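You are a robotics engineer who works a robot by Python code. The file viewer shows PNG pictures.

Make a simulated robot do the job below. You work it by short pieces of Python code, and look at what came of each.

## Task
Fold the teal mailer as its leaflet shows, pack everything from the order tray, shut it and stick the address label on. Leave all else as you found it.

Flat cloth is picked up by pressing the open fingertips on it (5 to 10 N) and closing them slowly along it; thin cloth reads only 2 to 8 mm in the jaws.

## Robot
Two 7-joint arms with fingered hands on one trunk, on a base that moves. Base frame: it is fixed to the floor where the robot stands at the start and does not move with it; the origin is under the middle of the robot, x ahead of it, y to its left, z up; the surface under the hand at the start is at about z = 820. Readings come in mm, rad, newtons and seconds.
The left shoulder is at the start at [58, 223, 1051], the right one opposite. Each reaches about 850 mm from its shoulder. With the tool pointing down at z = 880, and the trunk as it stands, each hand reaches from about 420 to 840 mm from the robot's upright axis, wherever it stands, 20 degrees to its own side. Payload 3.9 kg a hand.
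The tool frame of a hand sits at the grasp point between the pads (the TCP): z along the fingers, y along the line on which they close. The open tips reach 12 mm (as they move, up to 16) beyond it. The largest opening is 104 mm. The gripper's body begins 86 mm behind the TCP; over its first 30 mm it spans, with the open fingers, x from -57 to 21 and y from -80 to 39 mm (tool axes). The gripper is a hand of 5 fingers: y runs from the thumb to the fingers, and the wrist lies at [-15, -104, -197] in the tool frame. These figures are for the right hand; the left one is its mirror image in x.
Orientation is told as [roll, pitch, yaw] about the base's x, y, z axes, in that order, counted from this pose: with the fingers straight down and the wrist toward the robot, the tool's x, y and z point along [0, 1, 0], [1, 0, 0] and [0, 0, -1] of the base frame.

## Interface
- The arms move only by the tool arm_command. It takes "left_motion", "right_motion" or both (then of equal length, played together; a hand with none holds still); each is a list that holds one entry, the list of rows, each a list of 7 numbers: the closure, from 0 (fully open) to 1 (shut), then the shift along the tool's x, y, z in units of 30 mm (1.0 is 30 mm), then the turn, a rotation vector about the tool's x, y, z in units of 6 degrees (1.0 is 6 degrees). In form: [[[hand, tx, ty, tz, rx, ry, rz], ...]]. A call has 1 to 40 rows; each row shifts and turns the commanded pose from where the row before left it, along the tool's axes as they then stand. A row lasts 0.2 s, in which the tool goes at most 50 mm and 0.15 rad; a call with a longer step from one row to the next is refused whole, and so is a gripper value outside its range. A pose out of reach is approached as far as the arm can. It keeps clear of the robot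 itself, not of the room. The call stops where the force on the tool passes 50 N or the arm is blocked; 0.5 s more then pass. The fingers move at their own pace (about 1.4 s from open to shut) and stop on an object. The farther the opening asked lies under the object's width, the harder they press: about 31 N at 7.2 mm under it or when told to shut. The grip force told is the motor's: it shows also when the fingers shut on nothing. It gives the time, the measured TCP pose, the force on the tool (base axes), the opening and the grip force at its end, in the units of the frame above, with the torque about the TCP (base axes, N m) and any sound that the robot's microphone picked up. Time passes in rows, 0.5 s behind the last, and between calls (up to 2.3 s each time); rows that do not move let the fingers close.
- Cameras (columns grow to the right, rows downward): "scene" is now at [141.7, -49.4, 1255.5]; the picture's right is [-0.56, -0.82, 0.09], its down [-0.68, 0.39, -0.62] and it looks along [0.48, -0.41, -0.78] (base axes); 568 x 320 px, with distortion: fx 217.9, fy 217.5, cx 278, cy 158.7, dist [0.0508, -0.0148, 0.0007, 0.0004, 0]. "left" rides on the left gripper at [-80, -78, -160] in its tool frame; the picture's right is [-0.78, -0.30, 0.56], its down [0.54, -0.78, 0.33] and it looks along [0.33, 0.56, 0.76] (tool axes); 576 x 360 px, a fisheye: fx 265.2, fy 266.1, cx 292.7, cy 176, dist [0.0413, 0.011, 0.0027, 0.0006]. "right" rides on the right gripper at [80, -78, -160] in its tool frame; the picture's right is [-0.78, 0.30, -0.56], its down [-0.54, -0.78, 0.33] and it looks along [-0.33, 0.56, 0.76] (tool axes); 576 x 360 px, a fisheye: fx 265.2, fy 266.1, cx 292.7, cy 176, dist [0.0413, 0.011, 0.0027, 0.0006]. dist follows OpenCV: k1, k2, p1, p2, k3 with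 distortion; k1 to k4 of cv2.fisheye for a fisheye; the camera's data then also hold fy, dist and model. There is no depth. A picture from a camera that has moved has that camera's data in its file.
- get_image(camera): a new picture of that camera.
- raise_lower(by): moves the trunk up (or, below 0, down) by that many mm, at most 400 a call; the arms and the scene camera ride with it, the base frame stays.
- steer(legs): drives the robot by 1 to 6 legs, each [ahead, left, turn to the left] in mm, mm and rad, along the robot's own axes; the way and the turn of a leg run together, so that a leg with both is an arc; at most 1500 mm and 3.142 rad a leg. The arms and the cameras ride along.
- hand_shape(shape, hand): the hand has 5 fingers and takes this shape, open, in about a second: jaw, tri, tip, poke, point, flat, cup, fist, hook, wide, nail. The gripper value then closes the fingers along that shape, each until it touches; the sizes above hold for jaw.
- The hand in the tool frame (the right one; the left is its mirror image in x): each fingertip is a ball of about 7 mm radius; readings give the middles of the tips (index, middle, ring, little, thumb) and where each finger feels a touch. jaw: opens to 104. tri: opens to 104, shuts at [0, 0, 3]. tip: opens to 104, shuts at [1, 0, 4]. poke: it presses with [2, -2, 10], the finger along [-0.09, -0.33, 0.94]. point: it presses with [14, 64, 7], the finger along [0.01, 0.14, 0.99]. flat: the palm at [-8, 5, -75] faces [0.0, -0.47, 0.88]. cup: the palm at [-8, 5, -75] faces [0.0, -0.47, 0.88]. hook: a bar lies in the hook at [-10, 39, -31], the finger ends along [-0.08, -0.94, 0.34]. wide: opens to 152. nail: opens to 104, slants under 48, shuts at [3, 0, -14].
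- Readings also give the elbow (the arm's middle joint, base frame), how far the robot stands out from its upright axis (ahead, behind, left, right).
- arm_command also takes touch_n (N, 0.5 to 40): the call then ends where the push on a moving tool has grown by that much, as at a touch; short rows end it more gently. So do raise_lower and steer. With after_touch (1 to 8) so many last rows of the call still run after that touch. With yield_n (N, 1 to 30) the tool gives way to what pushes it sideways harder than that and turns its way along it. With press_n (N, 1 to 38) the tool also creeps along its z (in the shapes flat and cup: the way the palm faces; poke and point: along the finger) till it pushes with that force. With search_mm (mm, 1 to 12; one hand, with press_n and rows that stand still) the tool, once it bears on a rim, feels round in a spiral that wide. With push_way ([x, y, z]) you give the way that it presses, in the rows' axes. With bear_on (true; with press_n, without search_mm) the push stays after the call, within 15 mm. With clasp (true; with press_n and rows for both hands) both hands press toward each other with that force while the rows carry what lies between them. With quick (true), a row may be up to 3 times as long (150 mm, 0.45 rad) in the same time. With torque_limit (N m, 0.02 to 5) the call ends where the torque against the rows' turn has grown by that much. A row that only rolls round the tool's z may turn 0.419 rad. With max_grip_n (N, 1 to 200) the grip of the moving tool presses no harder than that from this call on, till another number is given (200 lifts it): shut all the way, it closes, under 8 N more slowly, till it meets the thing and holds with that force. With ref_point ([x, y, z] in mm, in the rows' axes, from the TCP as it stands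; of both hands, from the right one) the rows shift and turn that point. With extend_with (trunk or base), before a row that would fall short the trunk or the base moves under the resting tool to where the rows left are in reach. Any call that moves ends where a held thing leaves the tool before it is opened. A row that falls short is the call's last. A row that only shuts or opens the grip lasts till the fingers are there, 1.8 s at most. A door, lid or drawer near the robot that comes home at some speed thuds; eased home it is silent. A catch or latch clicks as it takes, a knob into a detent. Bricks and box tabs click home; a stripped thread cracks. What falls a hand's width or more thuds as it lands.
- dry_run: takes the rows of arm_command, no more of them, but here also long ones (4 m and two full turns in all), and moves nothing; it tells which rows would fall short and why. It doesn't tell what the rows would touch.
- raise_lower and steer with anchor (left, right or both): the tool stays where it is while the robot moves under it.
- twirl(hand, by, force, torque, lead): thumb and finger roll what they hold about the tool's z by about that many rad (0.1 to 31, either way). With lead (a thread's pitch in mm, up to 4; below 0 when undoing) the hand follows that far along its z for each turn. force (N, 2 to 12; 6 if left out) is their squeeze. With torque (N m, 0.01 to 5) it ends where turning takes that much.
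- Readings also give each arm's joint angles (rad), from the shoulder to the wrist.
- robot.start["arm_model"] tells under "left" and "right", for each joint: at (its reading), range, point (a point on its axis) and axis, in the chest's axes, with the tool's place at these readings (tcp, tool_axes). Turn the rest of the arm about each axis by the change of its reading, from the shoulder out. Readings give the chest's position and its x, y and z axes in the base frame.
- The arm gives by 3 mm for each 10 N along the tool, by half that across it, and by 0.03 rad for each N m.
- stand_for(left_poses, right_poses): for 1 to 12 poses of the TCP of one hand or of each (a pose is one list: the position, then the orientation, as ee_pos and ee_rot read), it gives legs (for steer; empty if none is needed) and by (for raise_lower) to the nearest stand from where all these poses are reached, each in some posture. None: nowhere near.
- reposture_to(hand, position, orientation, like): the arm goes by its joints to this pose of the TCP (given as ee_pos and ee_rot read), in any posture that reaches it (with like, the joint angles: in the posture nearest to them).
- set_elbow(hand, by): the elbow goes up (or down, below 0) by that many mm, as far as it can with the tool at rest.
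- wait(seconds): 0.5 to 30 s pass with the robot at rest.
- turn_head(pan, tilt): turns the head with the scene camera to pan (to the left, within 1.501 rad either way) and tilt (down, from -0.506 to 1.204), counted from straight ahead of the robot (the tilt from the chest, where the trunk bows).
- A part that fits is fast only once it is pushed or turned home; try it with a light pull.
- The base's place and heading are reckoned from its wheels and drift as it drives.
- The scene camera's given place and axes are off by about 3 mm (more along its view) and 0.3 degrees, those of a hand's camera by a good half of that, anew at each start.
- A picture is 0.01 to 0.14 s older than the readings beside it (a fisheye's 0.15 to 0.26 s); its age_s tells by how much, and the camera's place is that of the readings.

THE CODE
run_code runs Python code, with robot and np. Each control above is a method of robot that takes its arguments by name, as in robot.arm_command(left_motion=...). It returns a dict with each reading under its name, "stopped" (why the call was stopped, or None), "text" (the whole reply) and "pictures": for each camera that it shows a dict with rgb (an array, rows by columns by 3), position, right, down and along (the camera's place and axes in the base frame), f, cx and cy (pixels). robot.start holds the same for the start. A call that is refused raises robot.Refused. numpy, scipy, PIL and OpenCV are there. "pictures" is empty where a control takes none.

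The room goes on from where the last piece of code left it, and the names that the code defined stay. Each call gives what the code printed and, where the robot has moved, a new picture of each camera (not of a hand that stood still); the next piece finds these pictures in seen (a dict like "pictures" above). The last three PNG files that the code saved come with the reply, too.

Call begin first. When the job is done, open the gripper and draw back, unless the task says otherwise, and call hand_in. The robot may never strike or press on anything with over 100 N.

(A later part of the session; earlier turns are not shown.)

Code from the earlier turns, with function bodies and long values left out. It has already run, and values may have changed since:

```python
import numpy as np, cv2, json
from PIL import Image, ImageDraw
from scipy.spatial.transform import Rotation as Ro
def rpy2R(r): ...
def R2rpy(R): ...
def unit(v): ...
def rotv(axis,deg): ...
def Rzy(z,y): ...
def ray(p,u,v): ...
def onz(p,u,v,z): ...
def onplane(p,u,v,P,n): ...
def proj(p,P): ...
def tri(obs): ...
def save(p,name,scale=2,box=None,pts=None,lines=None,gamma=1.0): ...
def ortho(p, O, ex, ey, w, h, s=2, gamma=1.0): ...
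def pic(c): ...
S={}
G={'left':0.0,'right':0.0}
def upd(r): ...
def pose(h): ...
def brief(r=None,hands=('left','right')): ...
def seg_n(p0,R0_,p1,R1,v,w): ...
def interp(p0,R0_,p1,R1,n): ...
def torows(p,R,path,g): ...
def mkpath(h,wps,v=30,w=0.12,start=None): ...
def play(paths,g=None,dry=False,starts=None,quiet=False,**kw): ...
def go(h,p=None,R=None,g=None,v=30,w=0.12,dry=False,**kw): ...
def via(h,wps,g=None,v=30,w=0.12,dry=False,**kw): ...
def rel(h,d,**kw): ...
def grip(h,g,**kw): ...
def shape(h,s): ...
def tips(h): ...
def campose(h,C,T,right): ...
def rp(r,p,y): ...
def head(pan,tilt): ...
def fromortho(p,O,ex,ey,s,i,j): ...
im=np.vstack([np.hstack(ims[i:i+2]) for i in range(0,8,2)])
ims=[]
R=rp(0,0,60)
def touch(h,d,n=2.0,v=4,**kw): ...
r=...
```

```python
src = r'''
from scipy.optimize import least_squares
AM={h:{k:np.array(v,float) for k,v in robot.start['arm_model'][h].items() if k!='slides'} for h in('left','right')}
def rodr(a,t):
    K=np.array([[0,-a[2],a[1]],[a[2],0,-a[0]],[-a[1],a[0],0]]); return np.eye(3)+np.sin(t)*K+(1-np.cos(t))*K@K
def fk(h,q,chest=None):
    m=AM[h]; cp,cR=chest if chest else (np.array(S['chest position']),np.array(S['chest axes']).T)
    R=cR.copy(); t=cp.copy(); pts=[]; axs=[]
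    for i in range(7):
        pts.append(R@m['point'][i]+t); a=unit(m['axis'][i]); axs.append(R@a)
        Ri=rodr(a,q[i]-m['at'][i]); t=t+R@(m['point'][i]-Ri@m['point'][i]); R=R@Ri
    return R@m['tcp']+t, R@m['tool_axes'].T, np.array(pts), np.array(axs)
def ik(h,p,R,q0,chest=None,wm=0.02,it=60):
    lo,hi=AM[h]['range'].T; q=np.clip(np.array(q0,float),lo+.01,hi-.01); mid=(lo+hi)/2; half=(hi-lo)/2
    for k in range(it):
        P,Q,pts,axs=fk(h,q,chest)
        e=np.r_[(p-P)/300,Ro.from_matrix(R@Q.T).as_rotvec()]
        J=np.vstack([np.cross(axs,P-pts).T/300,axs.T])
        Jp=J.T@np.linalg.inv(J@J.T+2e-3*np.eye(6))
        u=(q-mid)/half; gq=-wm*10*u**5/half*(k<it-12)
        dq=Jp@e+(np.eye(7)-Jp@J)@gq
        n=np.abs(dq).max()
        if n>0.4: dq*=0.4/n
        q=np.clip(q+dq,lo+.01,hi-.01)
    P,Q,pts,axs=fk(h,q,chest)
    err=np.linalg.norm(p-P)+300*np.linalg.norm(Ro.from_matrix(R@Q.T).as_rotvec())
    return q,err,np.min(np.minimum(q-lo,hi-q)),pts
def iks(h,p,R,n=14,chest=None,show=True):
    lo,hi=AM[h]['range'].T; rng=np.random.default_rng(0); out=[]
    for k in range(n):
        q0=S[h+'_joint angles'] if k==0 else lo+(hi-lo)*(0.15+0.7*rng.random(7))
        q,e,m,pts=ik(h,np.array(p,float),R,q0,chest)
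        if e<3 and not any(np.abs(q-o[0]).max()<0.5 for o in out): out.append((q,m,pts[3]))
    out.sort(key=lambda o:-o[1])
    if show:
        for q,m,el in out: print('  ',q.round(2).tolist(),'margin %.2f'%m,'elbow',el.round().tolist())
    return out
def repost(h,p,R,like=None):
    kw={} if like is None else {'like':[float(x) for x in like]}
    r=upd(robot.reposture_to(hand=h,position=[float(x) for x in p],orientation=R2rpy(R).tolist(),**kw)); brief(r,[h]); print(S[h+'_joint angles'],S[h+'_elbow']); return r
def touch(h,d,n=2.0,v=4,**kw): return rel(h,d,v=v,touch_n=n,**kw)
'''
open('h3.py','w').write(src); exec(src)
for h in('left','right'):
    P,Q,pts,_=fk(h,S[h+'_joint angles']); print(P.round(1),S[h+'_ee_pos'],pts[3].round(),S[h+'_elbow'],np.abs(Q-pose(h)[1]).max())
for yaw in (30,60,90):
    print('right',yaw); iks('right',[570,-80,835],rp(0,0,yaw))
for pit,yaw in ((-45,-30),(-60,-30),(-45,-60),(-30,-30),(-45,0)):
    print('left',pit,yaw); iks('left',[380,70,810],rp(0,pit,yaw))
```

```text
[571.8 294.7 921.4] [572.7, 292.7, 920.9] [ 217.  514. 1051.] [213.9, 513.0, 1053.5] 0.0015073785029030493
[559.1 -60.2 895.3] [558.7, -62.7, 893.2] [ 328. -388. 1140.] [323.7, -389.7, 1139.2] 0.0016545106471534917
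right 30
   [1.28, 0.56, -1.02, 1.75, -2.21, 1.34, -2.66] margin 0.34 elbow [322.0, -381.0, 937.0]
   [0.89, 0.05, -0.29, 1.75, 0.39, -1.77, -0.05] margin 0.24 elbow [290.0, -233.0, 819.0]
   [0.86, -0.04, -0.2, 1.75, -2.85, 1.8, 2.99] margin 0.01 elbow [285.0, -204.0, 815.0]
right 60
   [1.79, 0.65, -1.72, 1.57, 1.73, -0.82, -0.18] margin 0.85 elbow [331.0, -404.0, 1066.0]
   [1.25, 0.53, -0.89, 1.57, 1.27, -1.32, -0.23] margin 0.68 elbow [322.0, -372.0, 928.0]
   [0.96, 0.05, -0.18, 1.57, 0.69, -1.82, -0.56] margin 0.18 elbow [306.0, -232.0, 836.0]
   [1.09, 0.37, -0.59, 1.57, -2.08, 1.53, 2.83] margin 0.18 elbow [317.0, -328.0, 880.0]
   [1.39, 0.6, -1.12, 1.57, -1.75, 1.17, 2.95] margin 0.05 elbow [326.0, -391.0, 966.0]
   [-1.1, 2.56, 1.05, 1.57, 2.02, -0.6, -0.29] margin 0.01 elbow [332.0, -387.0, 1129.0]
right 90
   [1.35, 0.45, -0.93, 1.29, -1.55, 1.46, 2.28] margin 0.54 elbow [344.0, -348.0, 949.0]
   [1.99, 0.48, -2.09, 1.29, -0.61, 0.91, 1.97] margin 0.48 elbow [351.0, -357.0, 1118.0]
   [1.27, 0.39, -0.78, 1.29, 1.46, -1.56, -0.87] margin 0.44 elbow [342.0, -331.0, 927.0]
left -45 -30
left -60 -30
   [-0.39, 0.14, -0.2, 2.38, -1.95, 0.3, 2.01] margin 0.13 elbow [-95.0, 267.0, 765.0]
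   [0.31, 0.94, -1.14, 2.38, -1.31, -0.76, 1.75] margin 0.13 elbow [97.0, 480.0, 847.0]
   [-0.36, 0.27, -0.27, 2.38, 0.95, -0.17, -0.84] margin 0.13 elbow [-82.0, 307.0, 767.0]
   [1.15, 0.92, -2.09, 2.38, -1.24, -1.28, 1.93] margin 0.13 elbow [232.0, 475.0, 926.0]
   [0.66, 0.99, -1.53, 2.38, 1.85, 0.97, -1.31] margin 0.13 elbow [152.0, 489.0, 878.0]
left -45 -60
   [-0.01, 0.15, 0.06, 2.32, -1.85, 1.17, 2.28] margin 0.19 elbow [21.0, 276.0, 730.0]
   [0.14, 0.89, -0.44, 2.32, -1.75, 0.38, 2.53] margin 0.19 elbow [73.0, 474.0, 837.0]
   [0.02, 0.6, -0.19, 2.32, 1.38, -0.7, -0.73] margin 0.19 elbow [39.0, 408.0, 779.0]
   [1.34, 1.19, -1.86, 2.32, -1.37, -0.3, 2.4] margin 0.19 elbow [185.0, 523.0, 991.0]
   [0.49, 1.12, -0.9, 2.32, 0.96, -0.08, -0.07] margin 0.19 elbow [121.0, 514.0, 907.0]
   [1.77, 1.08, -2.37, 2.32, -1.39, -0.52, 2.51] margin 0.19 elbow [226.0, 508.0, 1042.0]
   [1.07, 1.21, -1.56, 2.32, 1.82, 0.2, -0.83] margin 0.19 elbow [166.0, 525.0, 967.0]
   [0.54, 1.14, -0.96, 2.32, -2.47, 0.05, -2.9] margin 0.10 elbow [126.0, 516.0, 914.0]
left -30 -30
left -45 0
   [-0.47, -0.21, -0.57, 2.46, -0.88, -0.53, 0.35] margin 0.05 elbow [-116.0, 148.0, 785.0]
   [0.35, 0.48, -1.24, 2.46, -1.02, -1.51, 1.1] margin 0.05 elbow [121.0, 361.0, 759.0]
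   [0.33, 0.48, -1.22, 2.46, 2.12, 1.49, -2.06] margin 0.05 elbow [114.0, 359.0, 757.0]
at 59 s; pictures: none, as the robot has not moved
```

```python
rel('right',[0,0,60],quiet=True)
r=upd(robot.raise_lower(by=80)); brief(r); print(S['chest position'],S['chest axes'])
shape('right','jaw')
o=iks('right',[585,-90,900],rp(0,0,70))
print('left'); iks('left',[420,65,825],rp(0,-20,-25)); 
```

```text
left [572.6, 293.3, 999.5] rpy [-0.1, -4.9, -35.0] F [0.3, -0.9, 0.8] w 41.5 g 0.0
right [553.2, -62.2, 1057.1] rpy [-1.8, -1.4, 60.0] F [-0.1, -0.1, -0.4] w 0.2 g 0.0
[-7.3, 0.7, 1141.0] [[0.9976, 0.0, -0.0692], [0.0, 1.0, -0.0008], [0.0692, 0.0008, 0.9976]]
   [1.09, 0.33, -0.64, 1.24, 1.2, -1.47, -0.67] margin 0.53 elbow [307.0, -314.0, 991.0]
   [1.09, 0.32, -0.62, 1.24, -1.96, 1.49, 2.47] margin 0.52 elbow [306.0, -311.0, 989.0]
   [1.91, 0.44, -2.24, 1.24, -0.56, 0.68, 2.19] margin 0.33 elbow [326.0, -343.0, 1210.0]
   [0.98, -0.18, 0.18, 1.24, 0.38, -1.88, -1.06] margin 0.13 elbow [296.0, -166.0, 956.0]
left
   [0.09, 0.2, -0.42, 2.26, 0.12, -1.2, 0.11] margin 0.26 elbow [55.0, 283.0, 816.0]
   [0.56, 0.69, -1.02, 2.26, 0.08, -1.12, 0.87] margin 0.26 elbow [163.0, 422.0, 911.0]
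   [1.12, 0.8, -1.65, 2.26, 0.03, -1.1, 1.38] margin 0.25 elbow [241.0, 447.0, 1017.0]
at 62 s; pictures: scene, right, left
```

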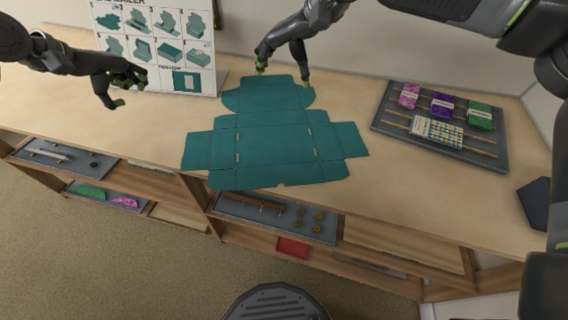

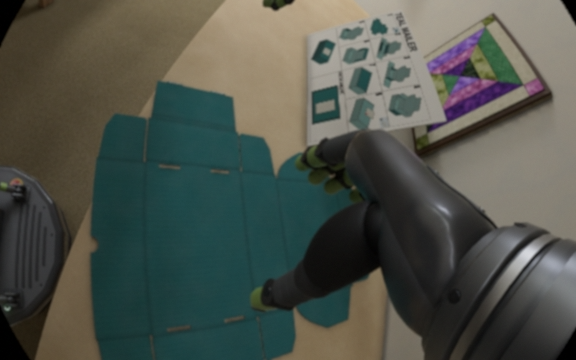

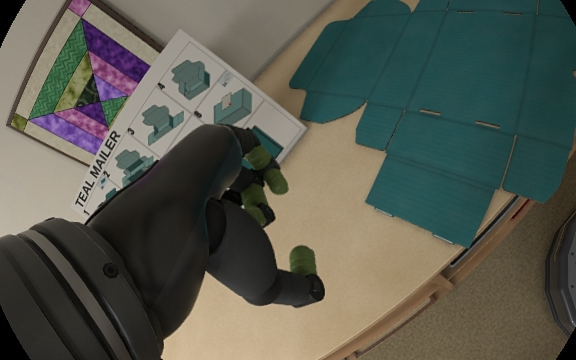

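```python
print(S['right_joint angles'])
try:
    repost('right',[540,-150,1030],rp(0,0,65),like=[1.6,0.6,-1.4,1.4,1.6,-1.0,-0.3])
except robot.Refused as e: print('refused',e)
```

```text
[-1.159, 2.56, 1.41, 1.497, 1.93, -0.955, -0.182]
right [539.6, -151.6, 1028.9] rpy [0.0, -0.1, 65.2] F [0.6, 0.0, 0.8] w 94.7 g 0.0
[1.628, 0.757, -1.283, 1.503, 1.794, -1.25, -0.403] [280.1, -434.1, 1144.9]
at 70 s; pictures: scene, right
```

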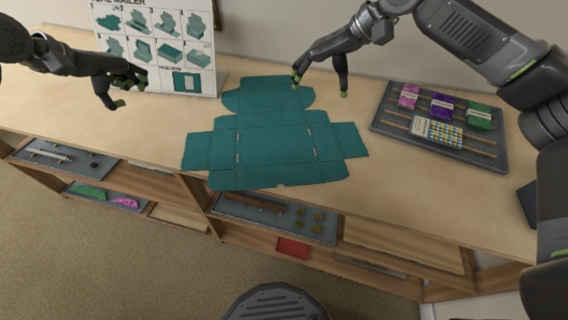

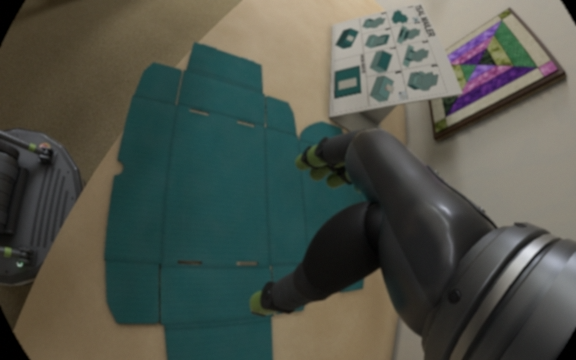

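```python
grip('left',0.56,quiet=True)
RL=rp(0,-15,-20)
go('left',[430,80,900],RL)
pl=pic('left'); pr=pic('right')
def top(p,name=None,x1=760,y1=250,w=600,h=420,s=2.5,z=822.3,gamma=0.7,grid=50):
    im=Image.fromarray(ortho(p,[x1,y1,z],[0,-1,0],[-1,0,0],w,h,s,gamma)); dr=ImageDraw.Draw(im)
    for x in range(int(np.ceil((x1-h)/grid)*grid),int(x1)+1,grid):
        for y in range(int(np.ceil((y1-w)/grid)*grid),int(y1)+1,grid):
            a,b=(y1-y)*s,(x1-x)*s; dr.line([a-3,b,a+3,b],fill=(255,0,0)); dr.line([a,b-3,a,b+3],fill=(255,0,0))
        dr.text((2,(x1-x)*s),str(x),fill=(255,255,0))
    for y in range(int(np.ceil((y1-w)/grid)*grid),int(y1)+1,grid): dr.text(((y1-y)*s,2),str(y),fill=(255,255,0))
    if name: im.save(name)
    return im
top(pl,'a.png'); top(pr,'b.png')
```

```text
| left joints allow a turn about the tool's z of: [4.189, -0.698]
left [430.5, 79.8, 898.2] rpy [0.3, -15.2, -20.0] F [0.0, -0.5, 0.1] w 44.6 g 0.1
at 77 s; pictures: scene, left, a.png, b.png
```

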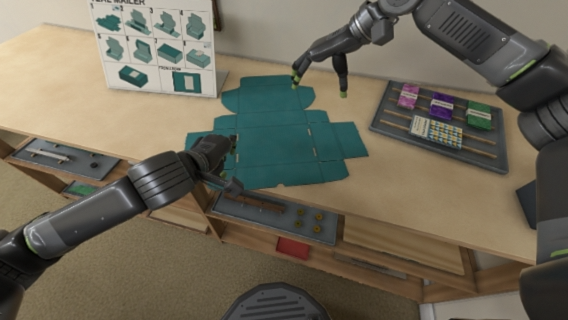

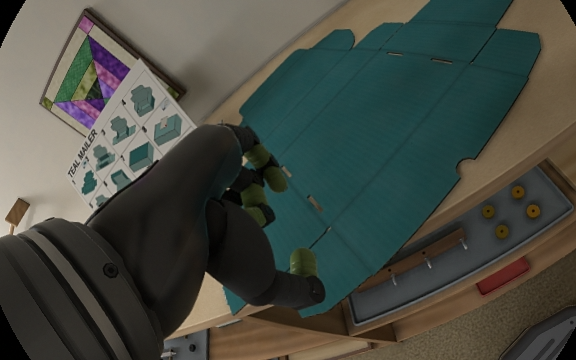

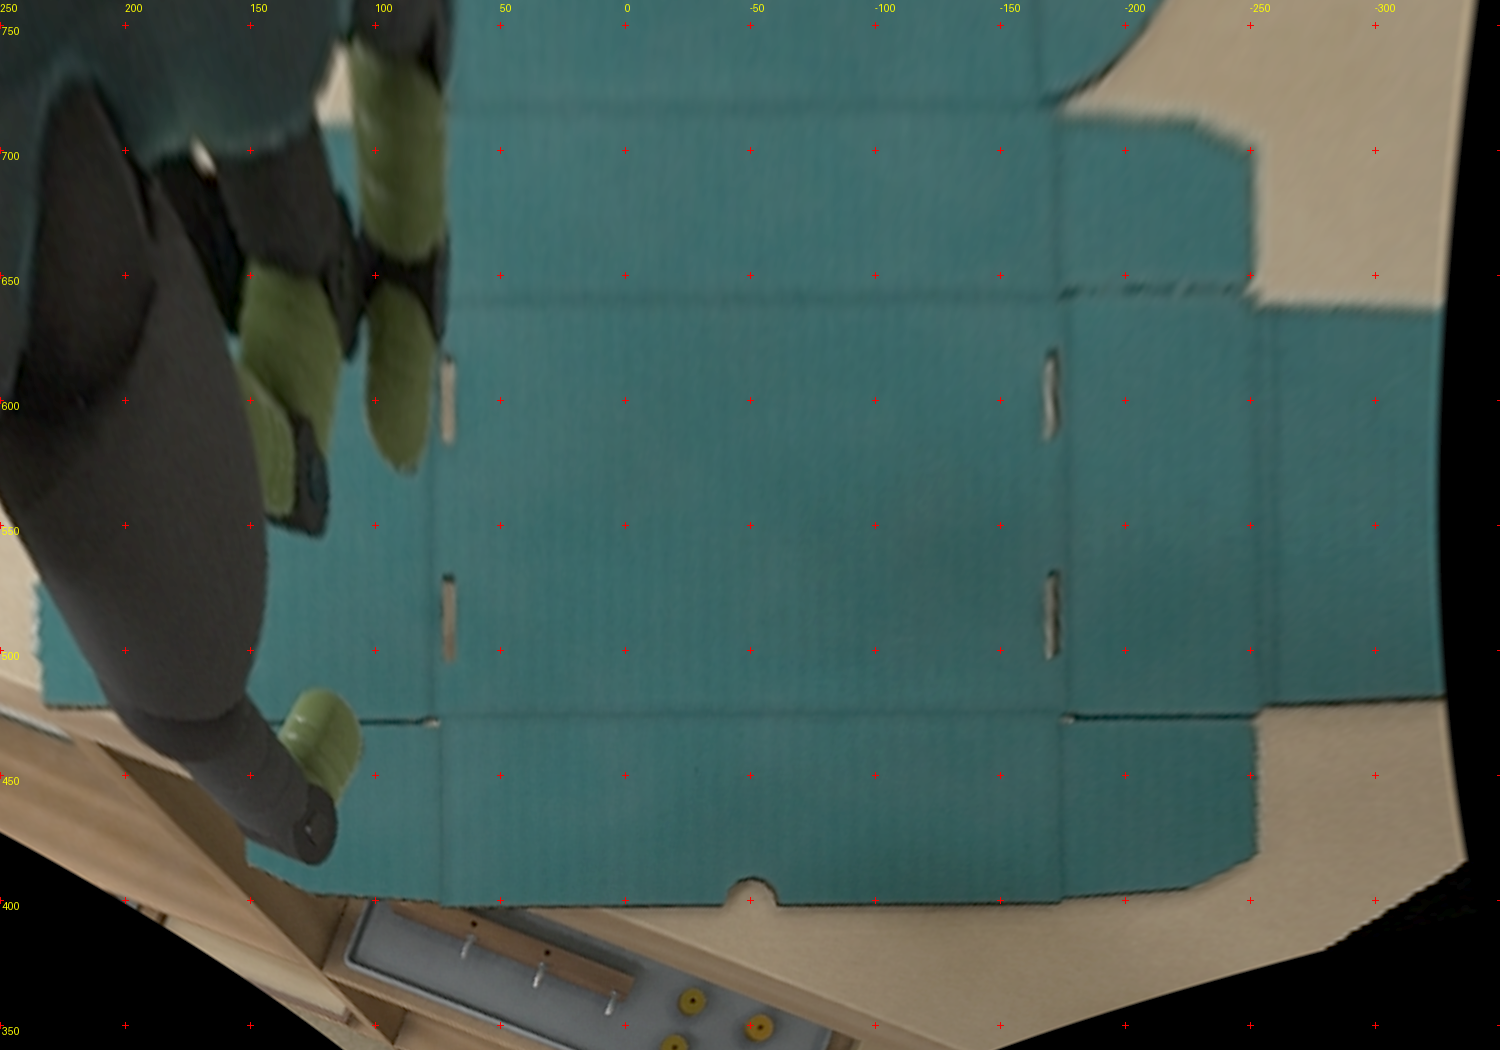

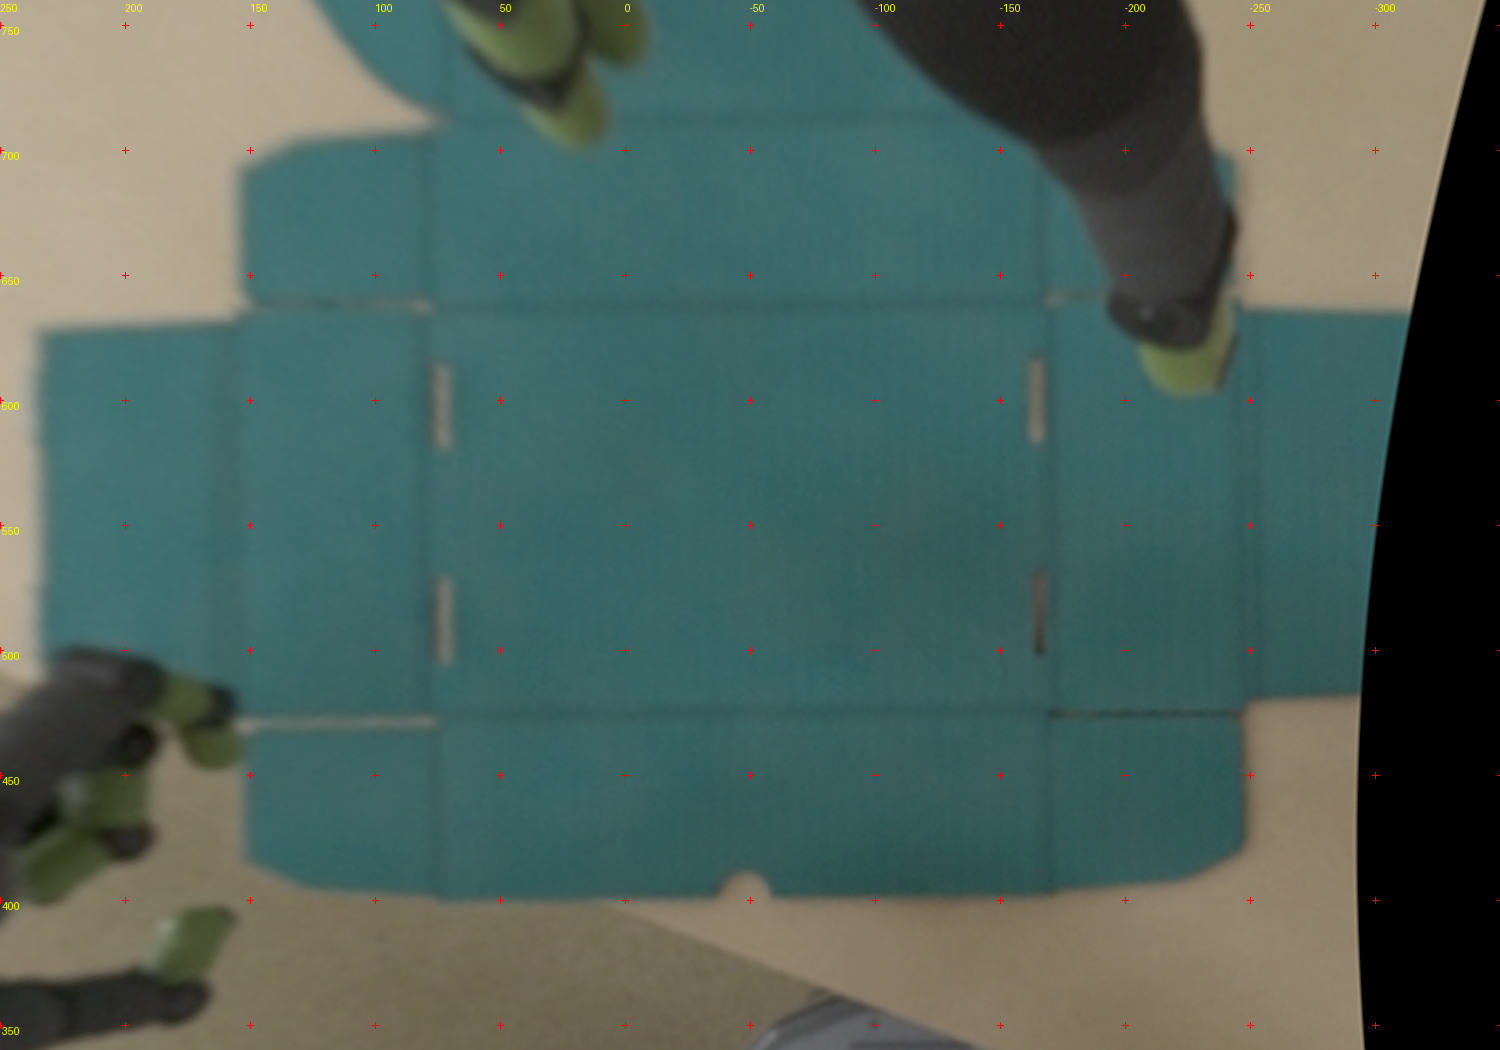

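```python
RR=rp(0,0,72)
via('right',[([580,-85,900],RR),([580,-85,845],RR)],g=0.15,quiet=True)
r=touch('right',[0,0,-25],n=3,v=3)
def bear(h,n,rows=6,**kw):
    r=upd(robot.arm_command(**{h+'_motion':[[[G[h],0,0,0,0,0,0]]*rows]},press_n=n,bear_on=True,**kw)); brief(r,[h]); return r
bear('right',12); print(tips('right').round(1))
```

```text
STOPPED: stopped in row 7 (right hand): the force on the tool changed by as much as was asked; the commanded pose now lies on the row's line, as far along as the tool got
  | right_touch: [-, [-9.1, 52.1, 11.4], -, -, -]
  | right joints allow a turn about the tool's z of: [3.142, -0.873]
  | stopped in row 7 (right hand): the force on the tool changed by as much as was asked; the commanded pose now lies on the row's line, as far along as the tool got
right [580.5, -83.1, 834.9] rpy [-0.1, 0.1, 72.0] F [-0.3, 0.5, -0.2] w 88.1 g 0.0
  | left_mean force: [0.34, 0.05, 0.09]
  | right_mean force: [-1.53, -1.38, 9.68]
  | right_still pressing with: 12
  | right_touch: [-, [-8.0, 52.2, 10.9], -, -, [1.7, -56.6, 9.7]]
  | right joints allow a turn about the tool's z of: [3.142, -0.873]
right [580.2, -82.7, 833.2] rpy [-0.3, -0.6, 71.9] F [-1.3, -1.6, 10.7] w 86.7 g 0.0
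[[ 590.1  -33.6  829.6]
 [ 606.4  -37.8  830.8]
 [ 621.9  -41.6  833.9]
 [ 636.7  -49.4  850.2]
 [ 563.9 -131.2  829.2]]
at 85 s; pictures: scene, right
```

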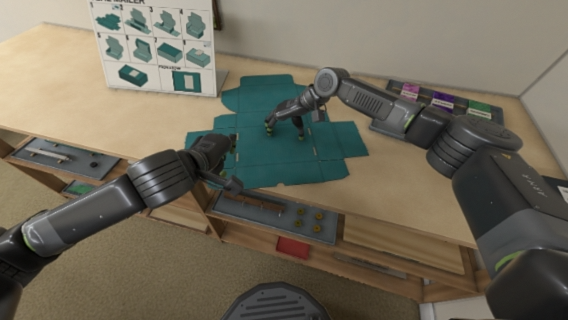

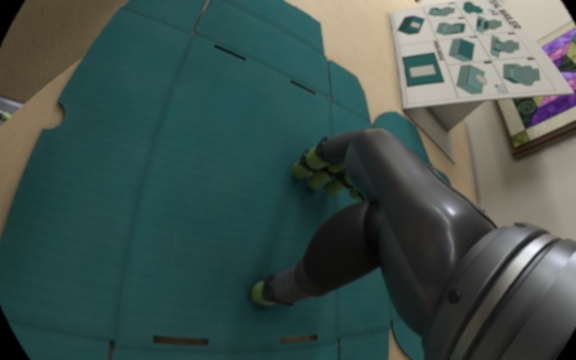

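```python
def tcp_for(h,i,P,R): return np.array(P,float)-R@np.array(S[h+'_fingertips'][i])
RL=rp(0,-26,-20); print(S['left_fingertips'])
via('left',[(tcp_for('left',4,[380,70,850],RL),RL),(tcp_for('left',4,[380,70,809],RL),RL)],v=15,quiet=True); print(tips('left').round(1)[[0,4]])
r=go('left',tcp_for('left',4,[409,63,809],RL),RL,v=5,touch_n=2.5); print(tips('left').round(1)[[0,4]])
if not r['stopped']:
    r=rel('left',[0,0,16],v=4); print(tips('left').round(1)[[0,4]])
save(pic('left'),'a.png',2.5,gamma=.7)
```

```text
[[-2.5, 29.6, -13.4], [8.9, -4.4, -47.3], [24.9, -7.2, -54.4], [36.4, -7.4, -62.4], [-1.0, -30.1, -14.7]]
[[430.9  49.8 834.8]
 [380.5  69.8 809.8]]
  | right_still pressing with: 12
  | right_touch: [-, [-7.6, 52.7, 12.2], -, -, [-0.5, -52.0, 9.9]]
  | left joints allow a turn about the tool's z of: [1.396, -1.571]
left [441.6, 53.0, 808.4] rpy [0.0, -26.0, -20.0] F [1.2, -0.1, 1.0] w 44.6 g 0.0
[[460.2  43.6 833.4]
 [409.8  63.5 808.4]]
  | left_touch: [-, -, -, -, [-1.8, -27.8, -20.1]]
  | right_still pressing with: 12
  | right_touch: [-, [-7.7, 53.5, 11.9], -, -, [1.9, -55.7, 9.9]]
  | left joints allow a turn about the tool's z of: [1.222, -1.571]
left [440.5, 54.4, 824.6] rpy [0.1, -26.0, -19.9] F [0.3, 0.4, -2.6] w 45.7 g 0.1
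[[459.1  45.  849.6]
 [407.7  64.7 823.9]]
at 90 s; pictures: scene, left, a.png
```

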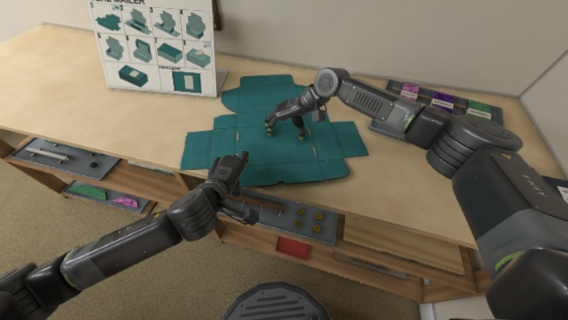

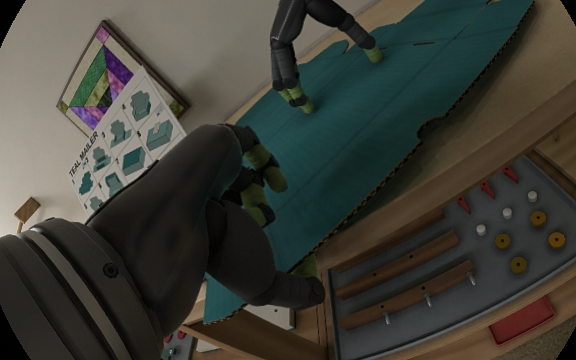

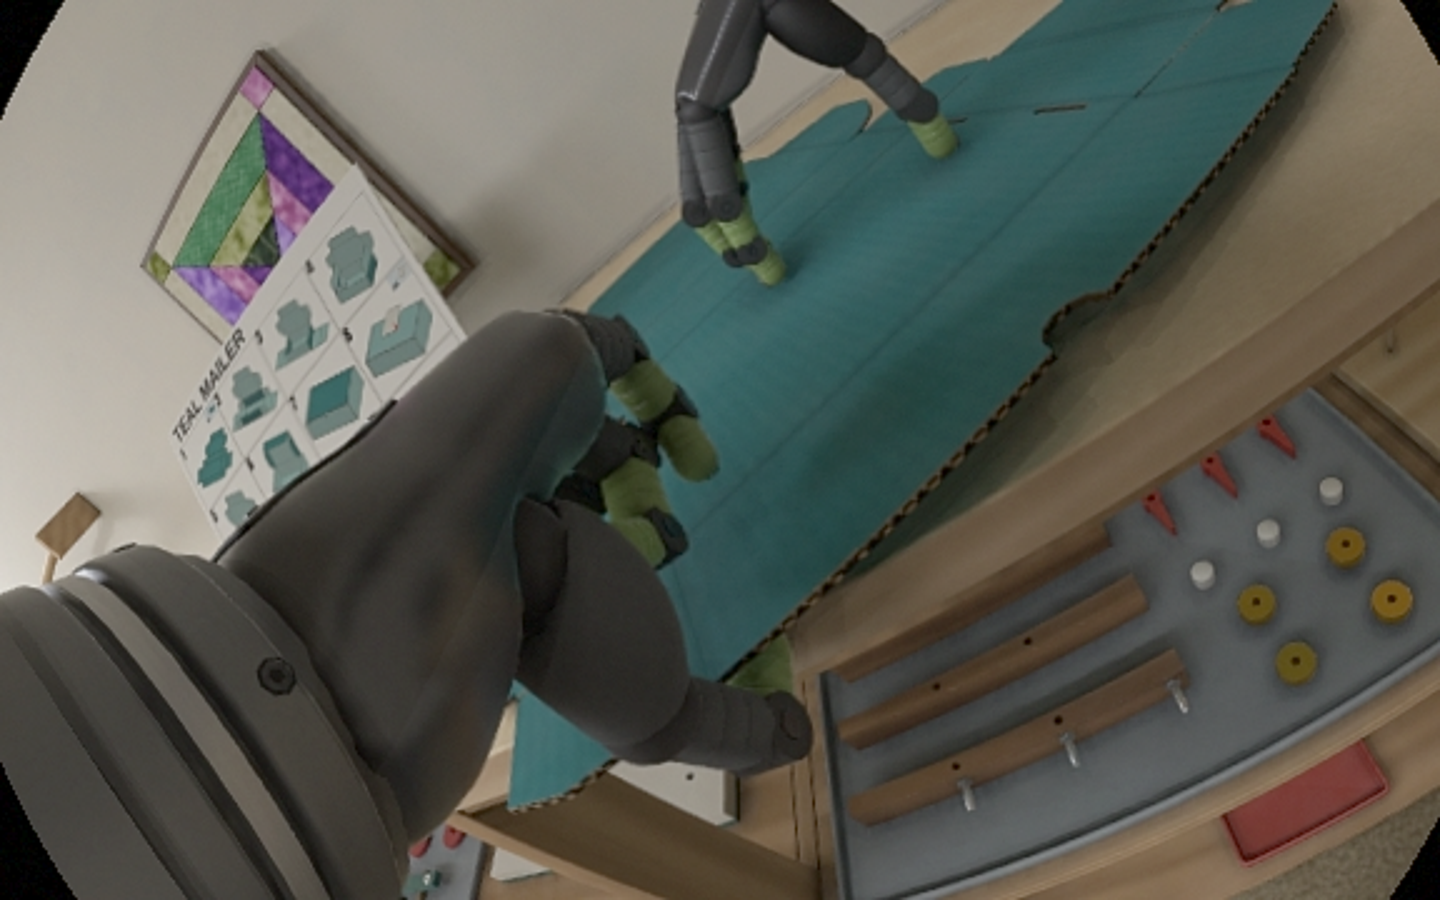

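```python
bear('right',20)
def arcpt(C,out,th,r,off=9.0):
    # C on the crease, out = flat direction of the panel; returns centre of a tip pushing from outside
    out=unit(out); t=np.radians(th); Z=np.array([0,0,1.])
    return np.array(C,float)+r*(out*np.cos(t)+Z*np.sin(t))+off*(out*np.sin(t)-Z*np.cos(t))
ft=np.array([-1.0,-30.1,-14.7])
for th,r,y in [(20,64,62),(32,63,60),(45,62,58)]:
    P=arcpt([474,y,821.5],[-1,0,0],th,r)
    res=go('left',P-RL@ft,RL,v=5,quiet=True); res=upd(robot.wait(seconds=0.5)); print(th,P.round(1),tips('left')[4].round(1),S['left_mean force'],S['right_mean force'],S['right_ee_pos'],S.get('left_touch'))
save(pic('left'),'a.png',2.5,gamma=.7)
```

```text
| left_mean force: [0.55, -0.02, -2.79]
  | left_touch: [-, -, -, -, [0.7, -26.4, -19.5]]
  | right_mean force: [-2.78, -3.53, 18.56]
  | right_still pressing with: 20
  | right_touch: [-, [-7.9, 53.5, 10.9], -, -, [2.6, -58.3, 9.9]]
  | right joints allow a turn about the tool's z of: [3.142, -0.873]
right [580.5, -84.3, 833.0] rpy [-0.5, -0.9, 71.9] F [-2.9, -5.1, 20.5] w 86.7 g 0.1
20 [410.8  62.  834.9] [410.4  60.1 834.1] [-0.7, 1.08, -4.08] [-3.29, -3.93, 20.1] [580.4, -84.3, 833.3] [None, None, None, None, [-0.7, -26.0, -18.9]]
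32 [415.8  60.  847.3] [416.8  62.8 847.9] [-3.0, 2.79, -4.71] [-2.3, -3.87, 20.7] [580.7, -83.6, 834.3] [None, None, None, None, [0.2, -26.9, -17.2]]
45 [423.8  58.  859. ] [422.7  57.7 859. ] [-2.04, 1.94, -4.46] [-2.28, -4.26, 20.58] [581.0, -83.8, 834.3] [None, None, None, None, [0.4, -25.8, -16.9]]
at 97 s; pictures: scene, left, a.png
```

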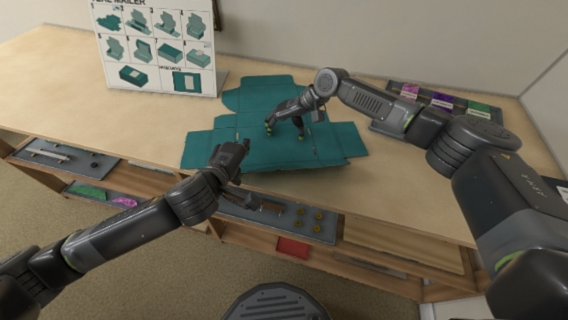

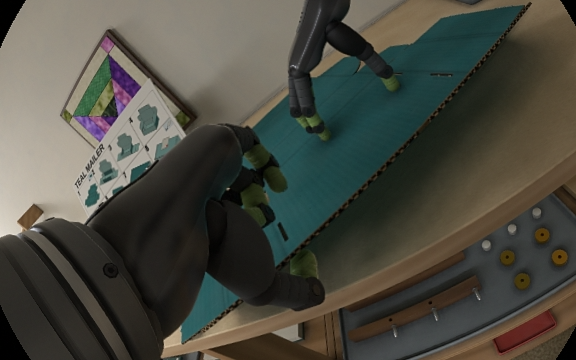

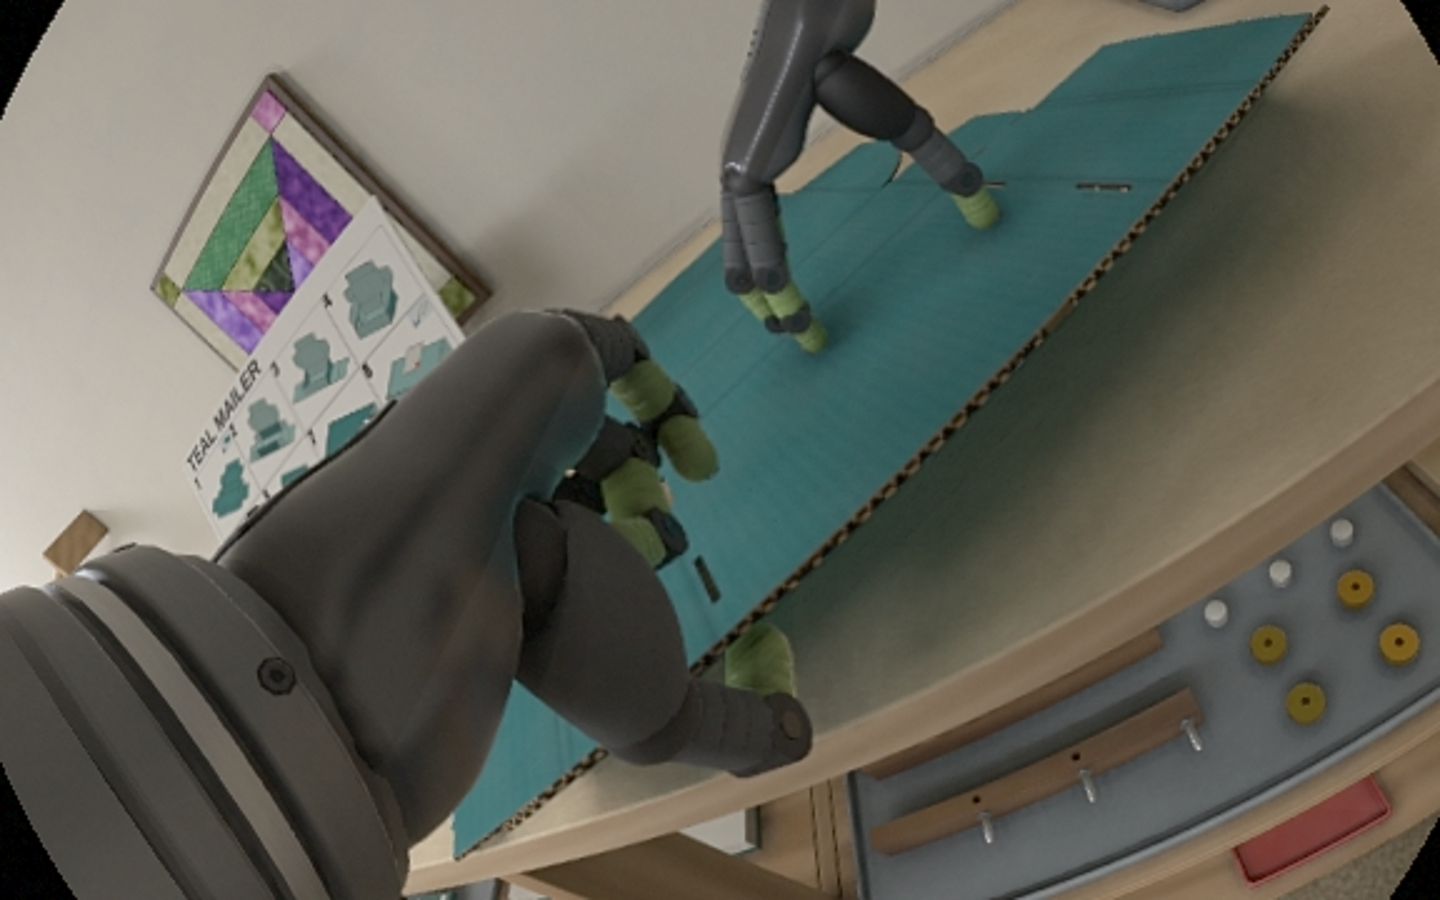

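```python
for th,r,y in [(58,62,54),(72,62,50),(86,62,47),(100,62,45)]:
    P=arcpt([474,y,821.5],[-1,0,0],th,r)
    res=go('left',P-RL@ft,RL,v=5,quiet=True); res=upd(robot.wait(seconds=0.5)); print(th,P.round(1),tips('left')[4].round(1),S['left_mean force'],S['right_mean force'],S['right_ee_pos'],S.get('left_touch'))
for th,r,y in [(90,62,45),(80,62,45),(70,62,45),(60,62,45),(50,62,45)]:
    P=arcpt([474,y,821.5],[-1,0,0],th,r)
    S['left_touch']=None
    res=go('left',P-RL@ft,RL,v=5,quiet=True); res=upd(robot.wait(seconds=0.5)); print(th,P.round(1),tips('left')[4].round(1),S['left_mean force'],S['right_mean force'],S['right_ee_pos'],S.get('left_touch'))
save(pic('left'),'a.png',2.5,gamma=.7)
```

```text
58 [433.5  54.  869.3] [433.5  54.1 868.9] [-3.11, 1.91, -3.64] [-1.56, -3.7, 19.16] [582.3, -83.7, 832.6] [None, None, None, None, [0.3, -24.4, -15.6]]
72 [446.3  50.  877.7] [443.5  49.4 878.9] [-3.92, 1.14, -2.87] [-0.74, -2.71, 18.51] [582.6, -83.1, 832.6] [None, None, None, None, [2.6, -25.4, -11.8]]
86 [460.7  47.  882.7] [461.2  46.2 882.8] [-4.58, 1.63, -1.88] [0.16, -2.45, 20.15] [582.3, -83.0, 833.4] [None, None, None, None, [1.2, -26.2, -4.9]]
100 [475.9  45.  884.1] [475.7  44.3 885.6] [-3.96, 0.96, -0.95] [0.09, -2.15, 20.42] [582.2, -82.8, 833.5] [None, None, None, None, [2.1, -24.8, -6.6]]
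90 [465.   45.  883.5] [463.7  47.6 882.4] [-2.26, -0.37, 0.5] [-0.05, -2.13, 19.78] [582.2, -82.9, 833.4] [None, None, None, None, [1.6, -26.1, -6.0]]
80 [454.4  45.  881. ] [454.5  45.5 882.1] [-1.61, 0.52, 0.1] [-0.09, -3.04, 20.18] [582.4, -82.9, 833.6] [None, None, None, None, [1.6, -25.4, -6.8]]
70 [444.3  45.  876.7] [444.9  45.4 874.8] [-0.14, -0.1, -0.13] [-0.41, -2.28, 20.08] [582.4, -82.9, 833.3] [None, None, None, None, [1.5, -23.1, -14.0]]
60 [435.2  45.  870.7] [434.2  47.4 869.5] [0.11, -0.25, -0.1] [-0.72, -2.46, 20.74] [582.0, -82.8, 833.7] None
50 [427.3  45.  863.2] [426.3  45.3 865.1] [-0.33, 0.15, -0.28] [-0.76, -2.13, 20.81] [582.2, -82.9, 833.5] None
at 111 s; pictures: scene, left, a.png
```

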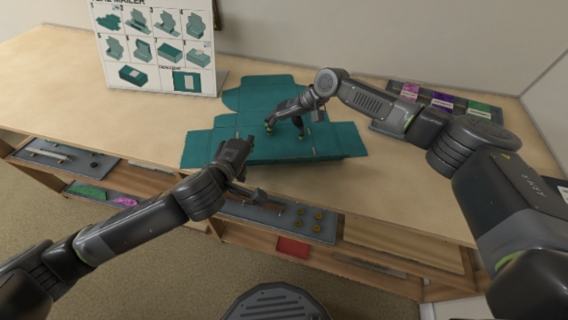

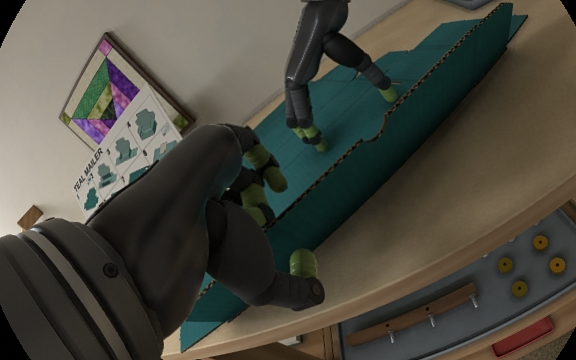

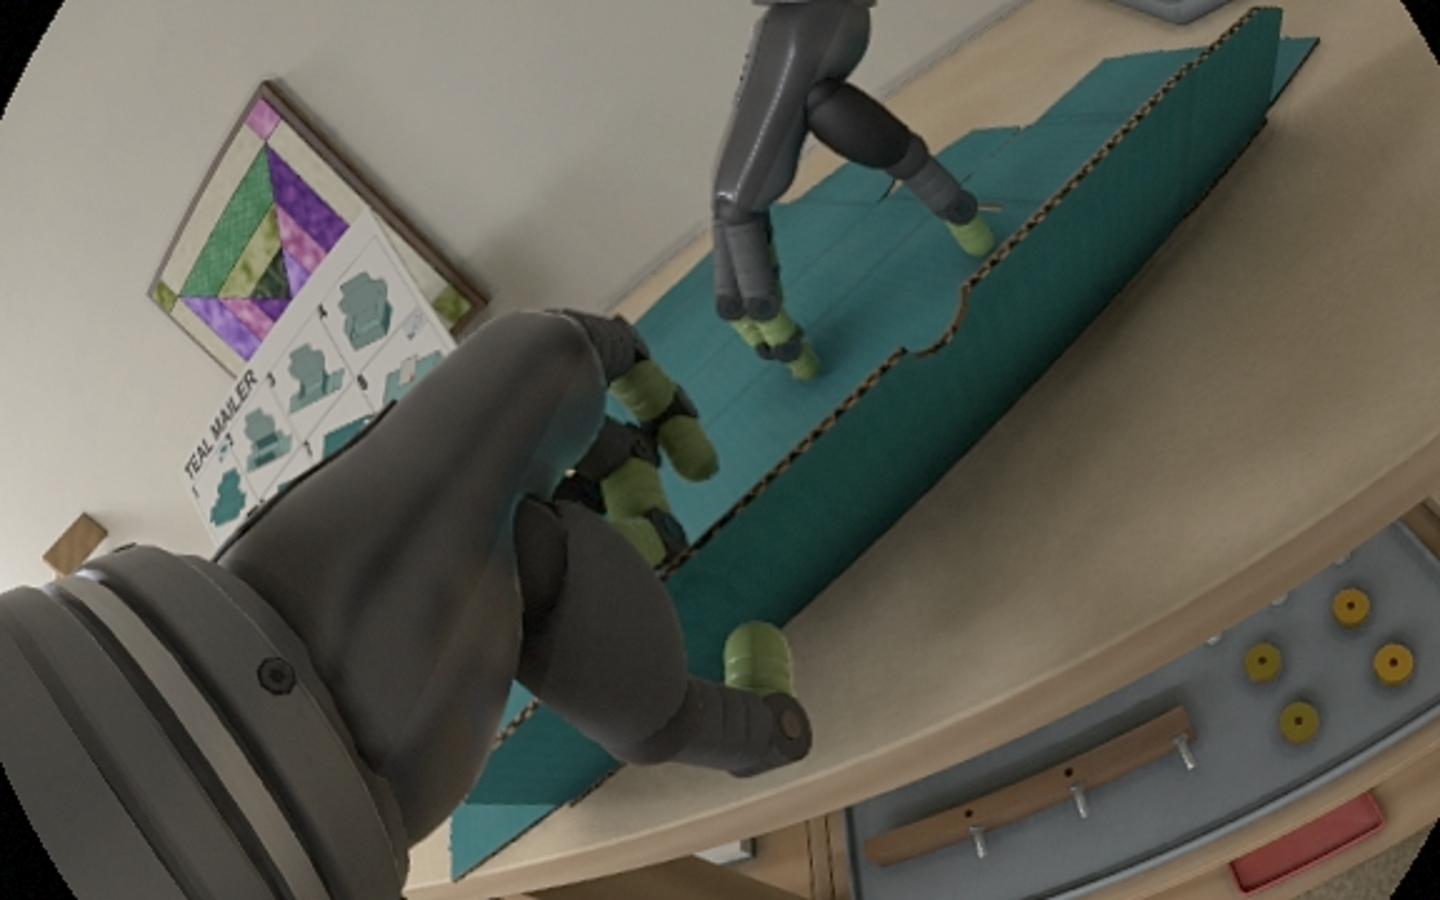

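```python
src = r'''
BX=dict(x=557.,y=-48.,yaw=0.3,z=821.5,F=0,B=0,eFL=0,eFR=0,eBL=0,eBR=0,SL=0,SR=0,tL=0,tR=0,iL=0,iR=0,lid=0,fL=0,fR=0,fF=0,pitch=0,roll=0)
def frames(b=None):
    b=b or BX
    # frame: (origin on hinge, u away from hinge, w along hinge, n inside normal)
    Rb=Ro.from_euler('xyz',[b['roll'],b['pitch'],b['yaw']],degrees=True).as_matrix(); O=np.array([b['x'],b['y'],b['z']])
    X,Y,Z=Rb.T
    def fold(o,u,w,n,a):
        a=np.radians(a); return (o,u*np.cos(a)+n*np.sin(a),w,n*np.cos(a)-u*np.sin(a))
    f={'floor':(O,X,Y,Z)}
    f['F']=fold(O-82.5*X,-X,Y,Z,b['F']); f['B']=fold(O+82.5*X,X,Y,Z,b['B'])
    for W in 'FB':
        o,u,w,n=f[W]
        for s,k in((1,'L'),(-1,'R')): f['e'+W+k]=fold(o+s*123.5*w,s*w,u,n,b['e'+W+k])
    for s,k in((1,'L'),(-1,'R')):
        f['S'+k]=fold(O+s*126*Y,s*Y,X,Z,b['S'+k]); o,u,w,n=f['S'+k]
        f['t'+k]=fold(o+76*u,u,w,n,b['t'+k]); o,u,w,n=f['t'+k]
        f['i'+k]=fold(o+8*u,u,w,n,b['i'+k])
    o,u,w,n=f['B']; f['lid']=fold(o+76*u,u,w,n,b['lid']); o,u,w,n=f['lid']
    f['fF']=fold(o+162*u,u,w,n,b['fF'])
    for s,k in((1,'L'),(-1,'R')): f['f'+k]=fold(o+s*114.5*w,s*w,u,n,b['f'+k])
    return f
_ear=[(0,2.5),(77,2.5),(77,58),(53,70),(0,74)]
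_in=[(0,-79),(72,-77),(72,-60),(74,-59),(74,-28),(72,-27),(72,27),(74,28),(74,59),(72,60),(72,77),(0,79)]
_fl=[(0,1),(4,1),(30,17),(50,40),(66,70),(66,128),(0,154)]
POLY={'floor':[(-82.5,-126),(82.5,-126),(82.5,126),(-82.5,126)],
'F':[(0,-123.5),(76,-123.5),(76,-11),(68,-8),(65,0),(68,8),(76,11),(76,123.5),(0,123.5)],'B':[(0,-123.5),(76,-123.5),(76,123.5),(0,123.5)],
'eFL':_ear,'eFR':_ear,'eBL':_ear,'eBR':_ear,
'SL':[(0,-82),(76,-82),(76,82),(0,82)],'SR':[(0,-82),(76,-82),(76,82),(0,82)],
'tL':[(0,-79),(8,-79),(8,79),(0,79)],'tR':[(0,-79),(8,-79),(8,79),(0,79)],'iL':_in,'iR':_in,
'lid':[(0,-114.5),(162,-114.5),(162,114.5),(0,114.5)],'fF':[(0,-109),(55,-109),(64,-105),(67,-96),(67,96),(64,105),(55,109),(0,109)],'fL':_fl,'fR':_fl}
def ppt(k,a,b_,c=0,b=None):
    o,u,w,n=frames(b)[k]; return o+a*u+b_*w+c*n
def polys(b=None):
    f=frames(b); return {k:np.array([f[k][0]+a*f[k][1]+c*f[k][2] for a,c in P]) for k,P in POLY.items()}
def wire(b=None,keys=None):
    L=[]
    for k,P in polys(b).items():
        if keys is None or k in keys: L+=[(P[i],P[(i+1)%len(P)]) for i in range(len(P))]
    return L
def show(c,name,scale=2.5,box=None,keys=None,gamma=.7,b=None):
    p=pic(c) if isinstance(c,str) else c
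    save(p,name,scale,box=box,lines=wire(b,keys),gamma=gamma); return p
def upd(r):
    for h in('left','right'): S[h+'_touch']=None
    for k,v in r.items():
        if k not in('pictures','text'): S[k]=v
    return r
def feel(tag=''):
    upd(robot.wait(seconds=0.5)); print(tag,'L',S['left_mean force'],[i for i,t in enumerate(S['left_touch'] or []) if t],'R',S['right_mean force'],[i for i,t in enumerate(S['right_touch'] or []) if t])
'''
open('h4.py','w').write(src); exec(src)
wps=[(arcpt([474,45,821.5],[-1,0,0],th,62)-RL@ft,RL) for th in (65,80,95,108,116,122)]
via('left',wps,v=6); feel('122')
wps=[(arcpt([474,45,821.5],[-1,0,0],th,62)-RL@ft,RL) for th in (110,100,90,80,70)]
via('left',wps,v=6); feel('70')
BX['F']=90
show('left','a.png'); show('right','b.png');
```

```text
| left_touch: [-, -, -, -, [3.0, -25.2, -6.7]]
  | right_still pressing with: 20
  | right_touch: [-, [-7.8, 52.6, 11.7], -, -, [3.9, -57.2, 10.0]]
  | left joints allow a turn about the tool's z of: [4.014, -1.571]
left [530.1, 33.4, 879.1] rpy [-0.1, -26.0, -20.3] F [-4.5, 0.6, 0.9] w 45.0 g 0.1
122 L [-4.16, -0.14, 1.17] [4] R [0.25, -2.73, 19.8] [1, 4]
  | right_still pressing with: 20
  | right_touch: [-, [-7.9, 52.6, 12.4], -, -, [2.3, -56.4, 9.1]]
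  | left joints allow a turn about the tool's z of: [5.061, -1.396]
left [477.2, 35.7, 875.6] rpy [-0.3, -25.7, -19.8] F [0.8, 0.7, -0.3] w 46.0 g 0.0
70 L [-0.05, -0.1, -0.24] [] R [0.06, -2.07, 20.38] [1, 4]
at 118 s; pictures: scene, left, a.png, b.png
```

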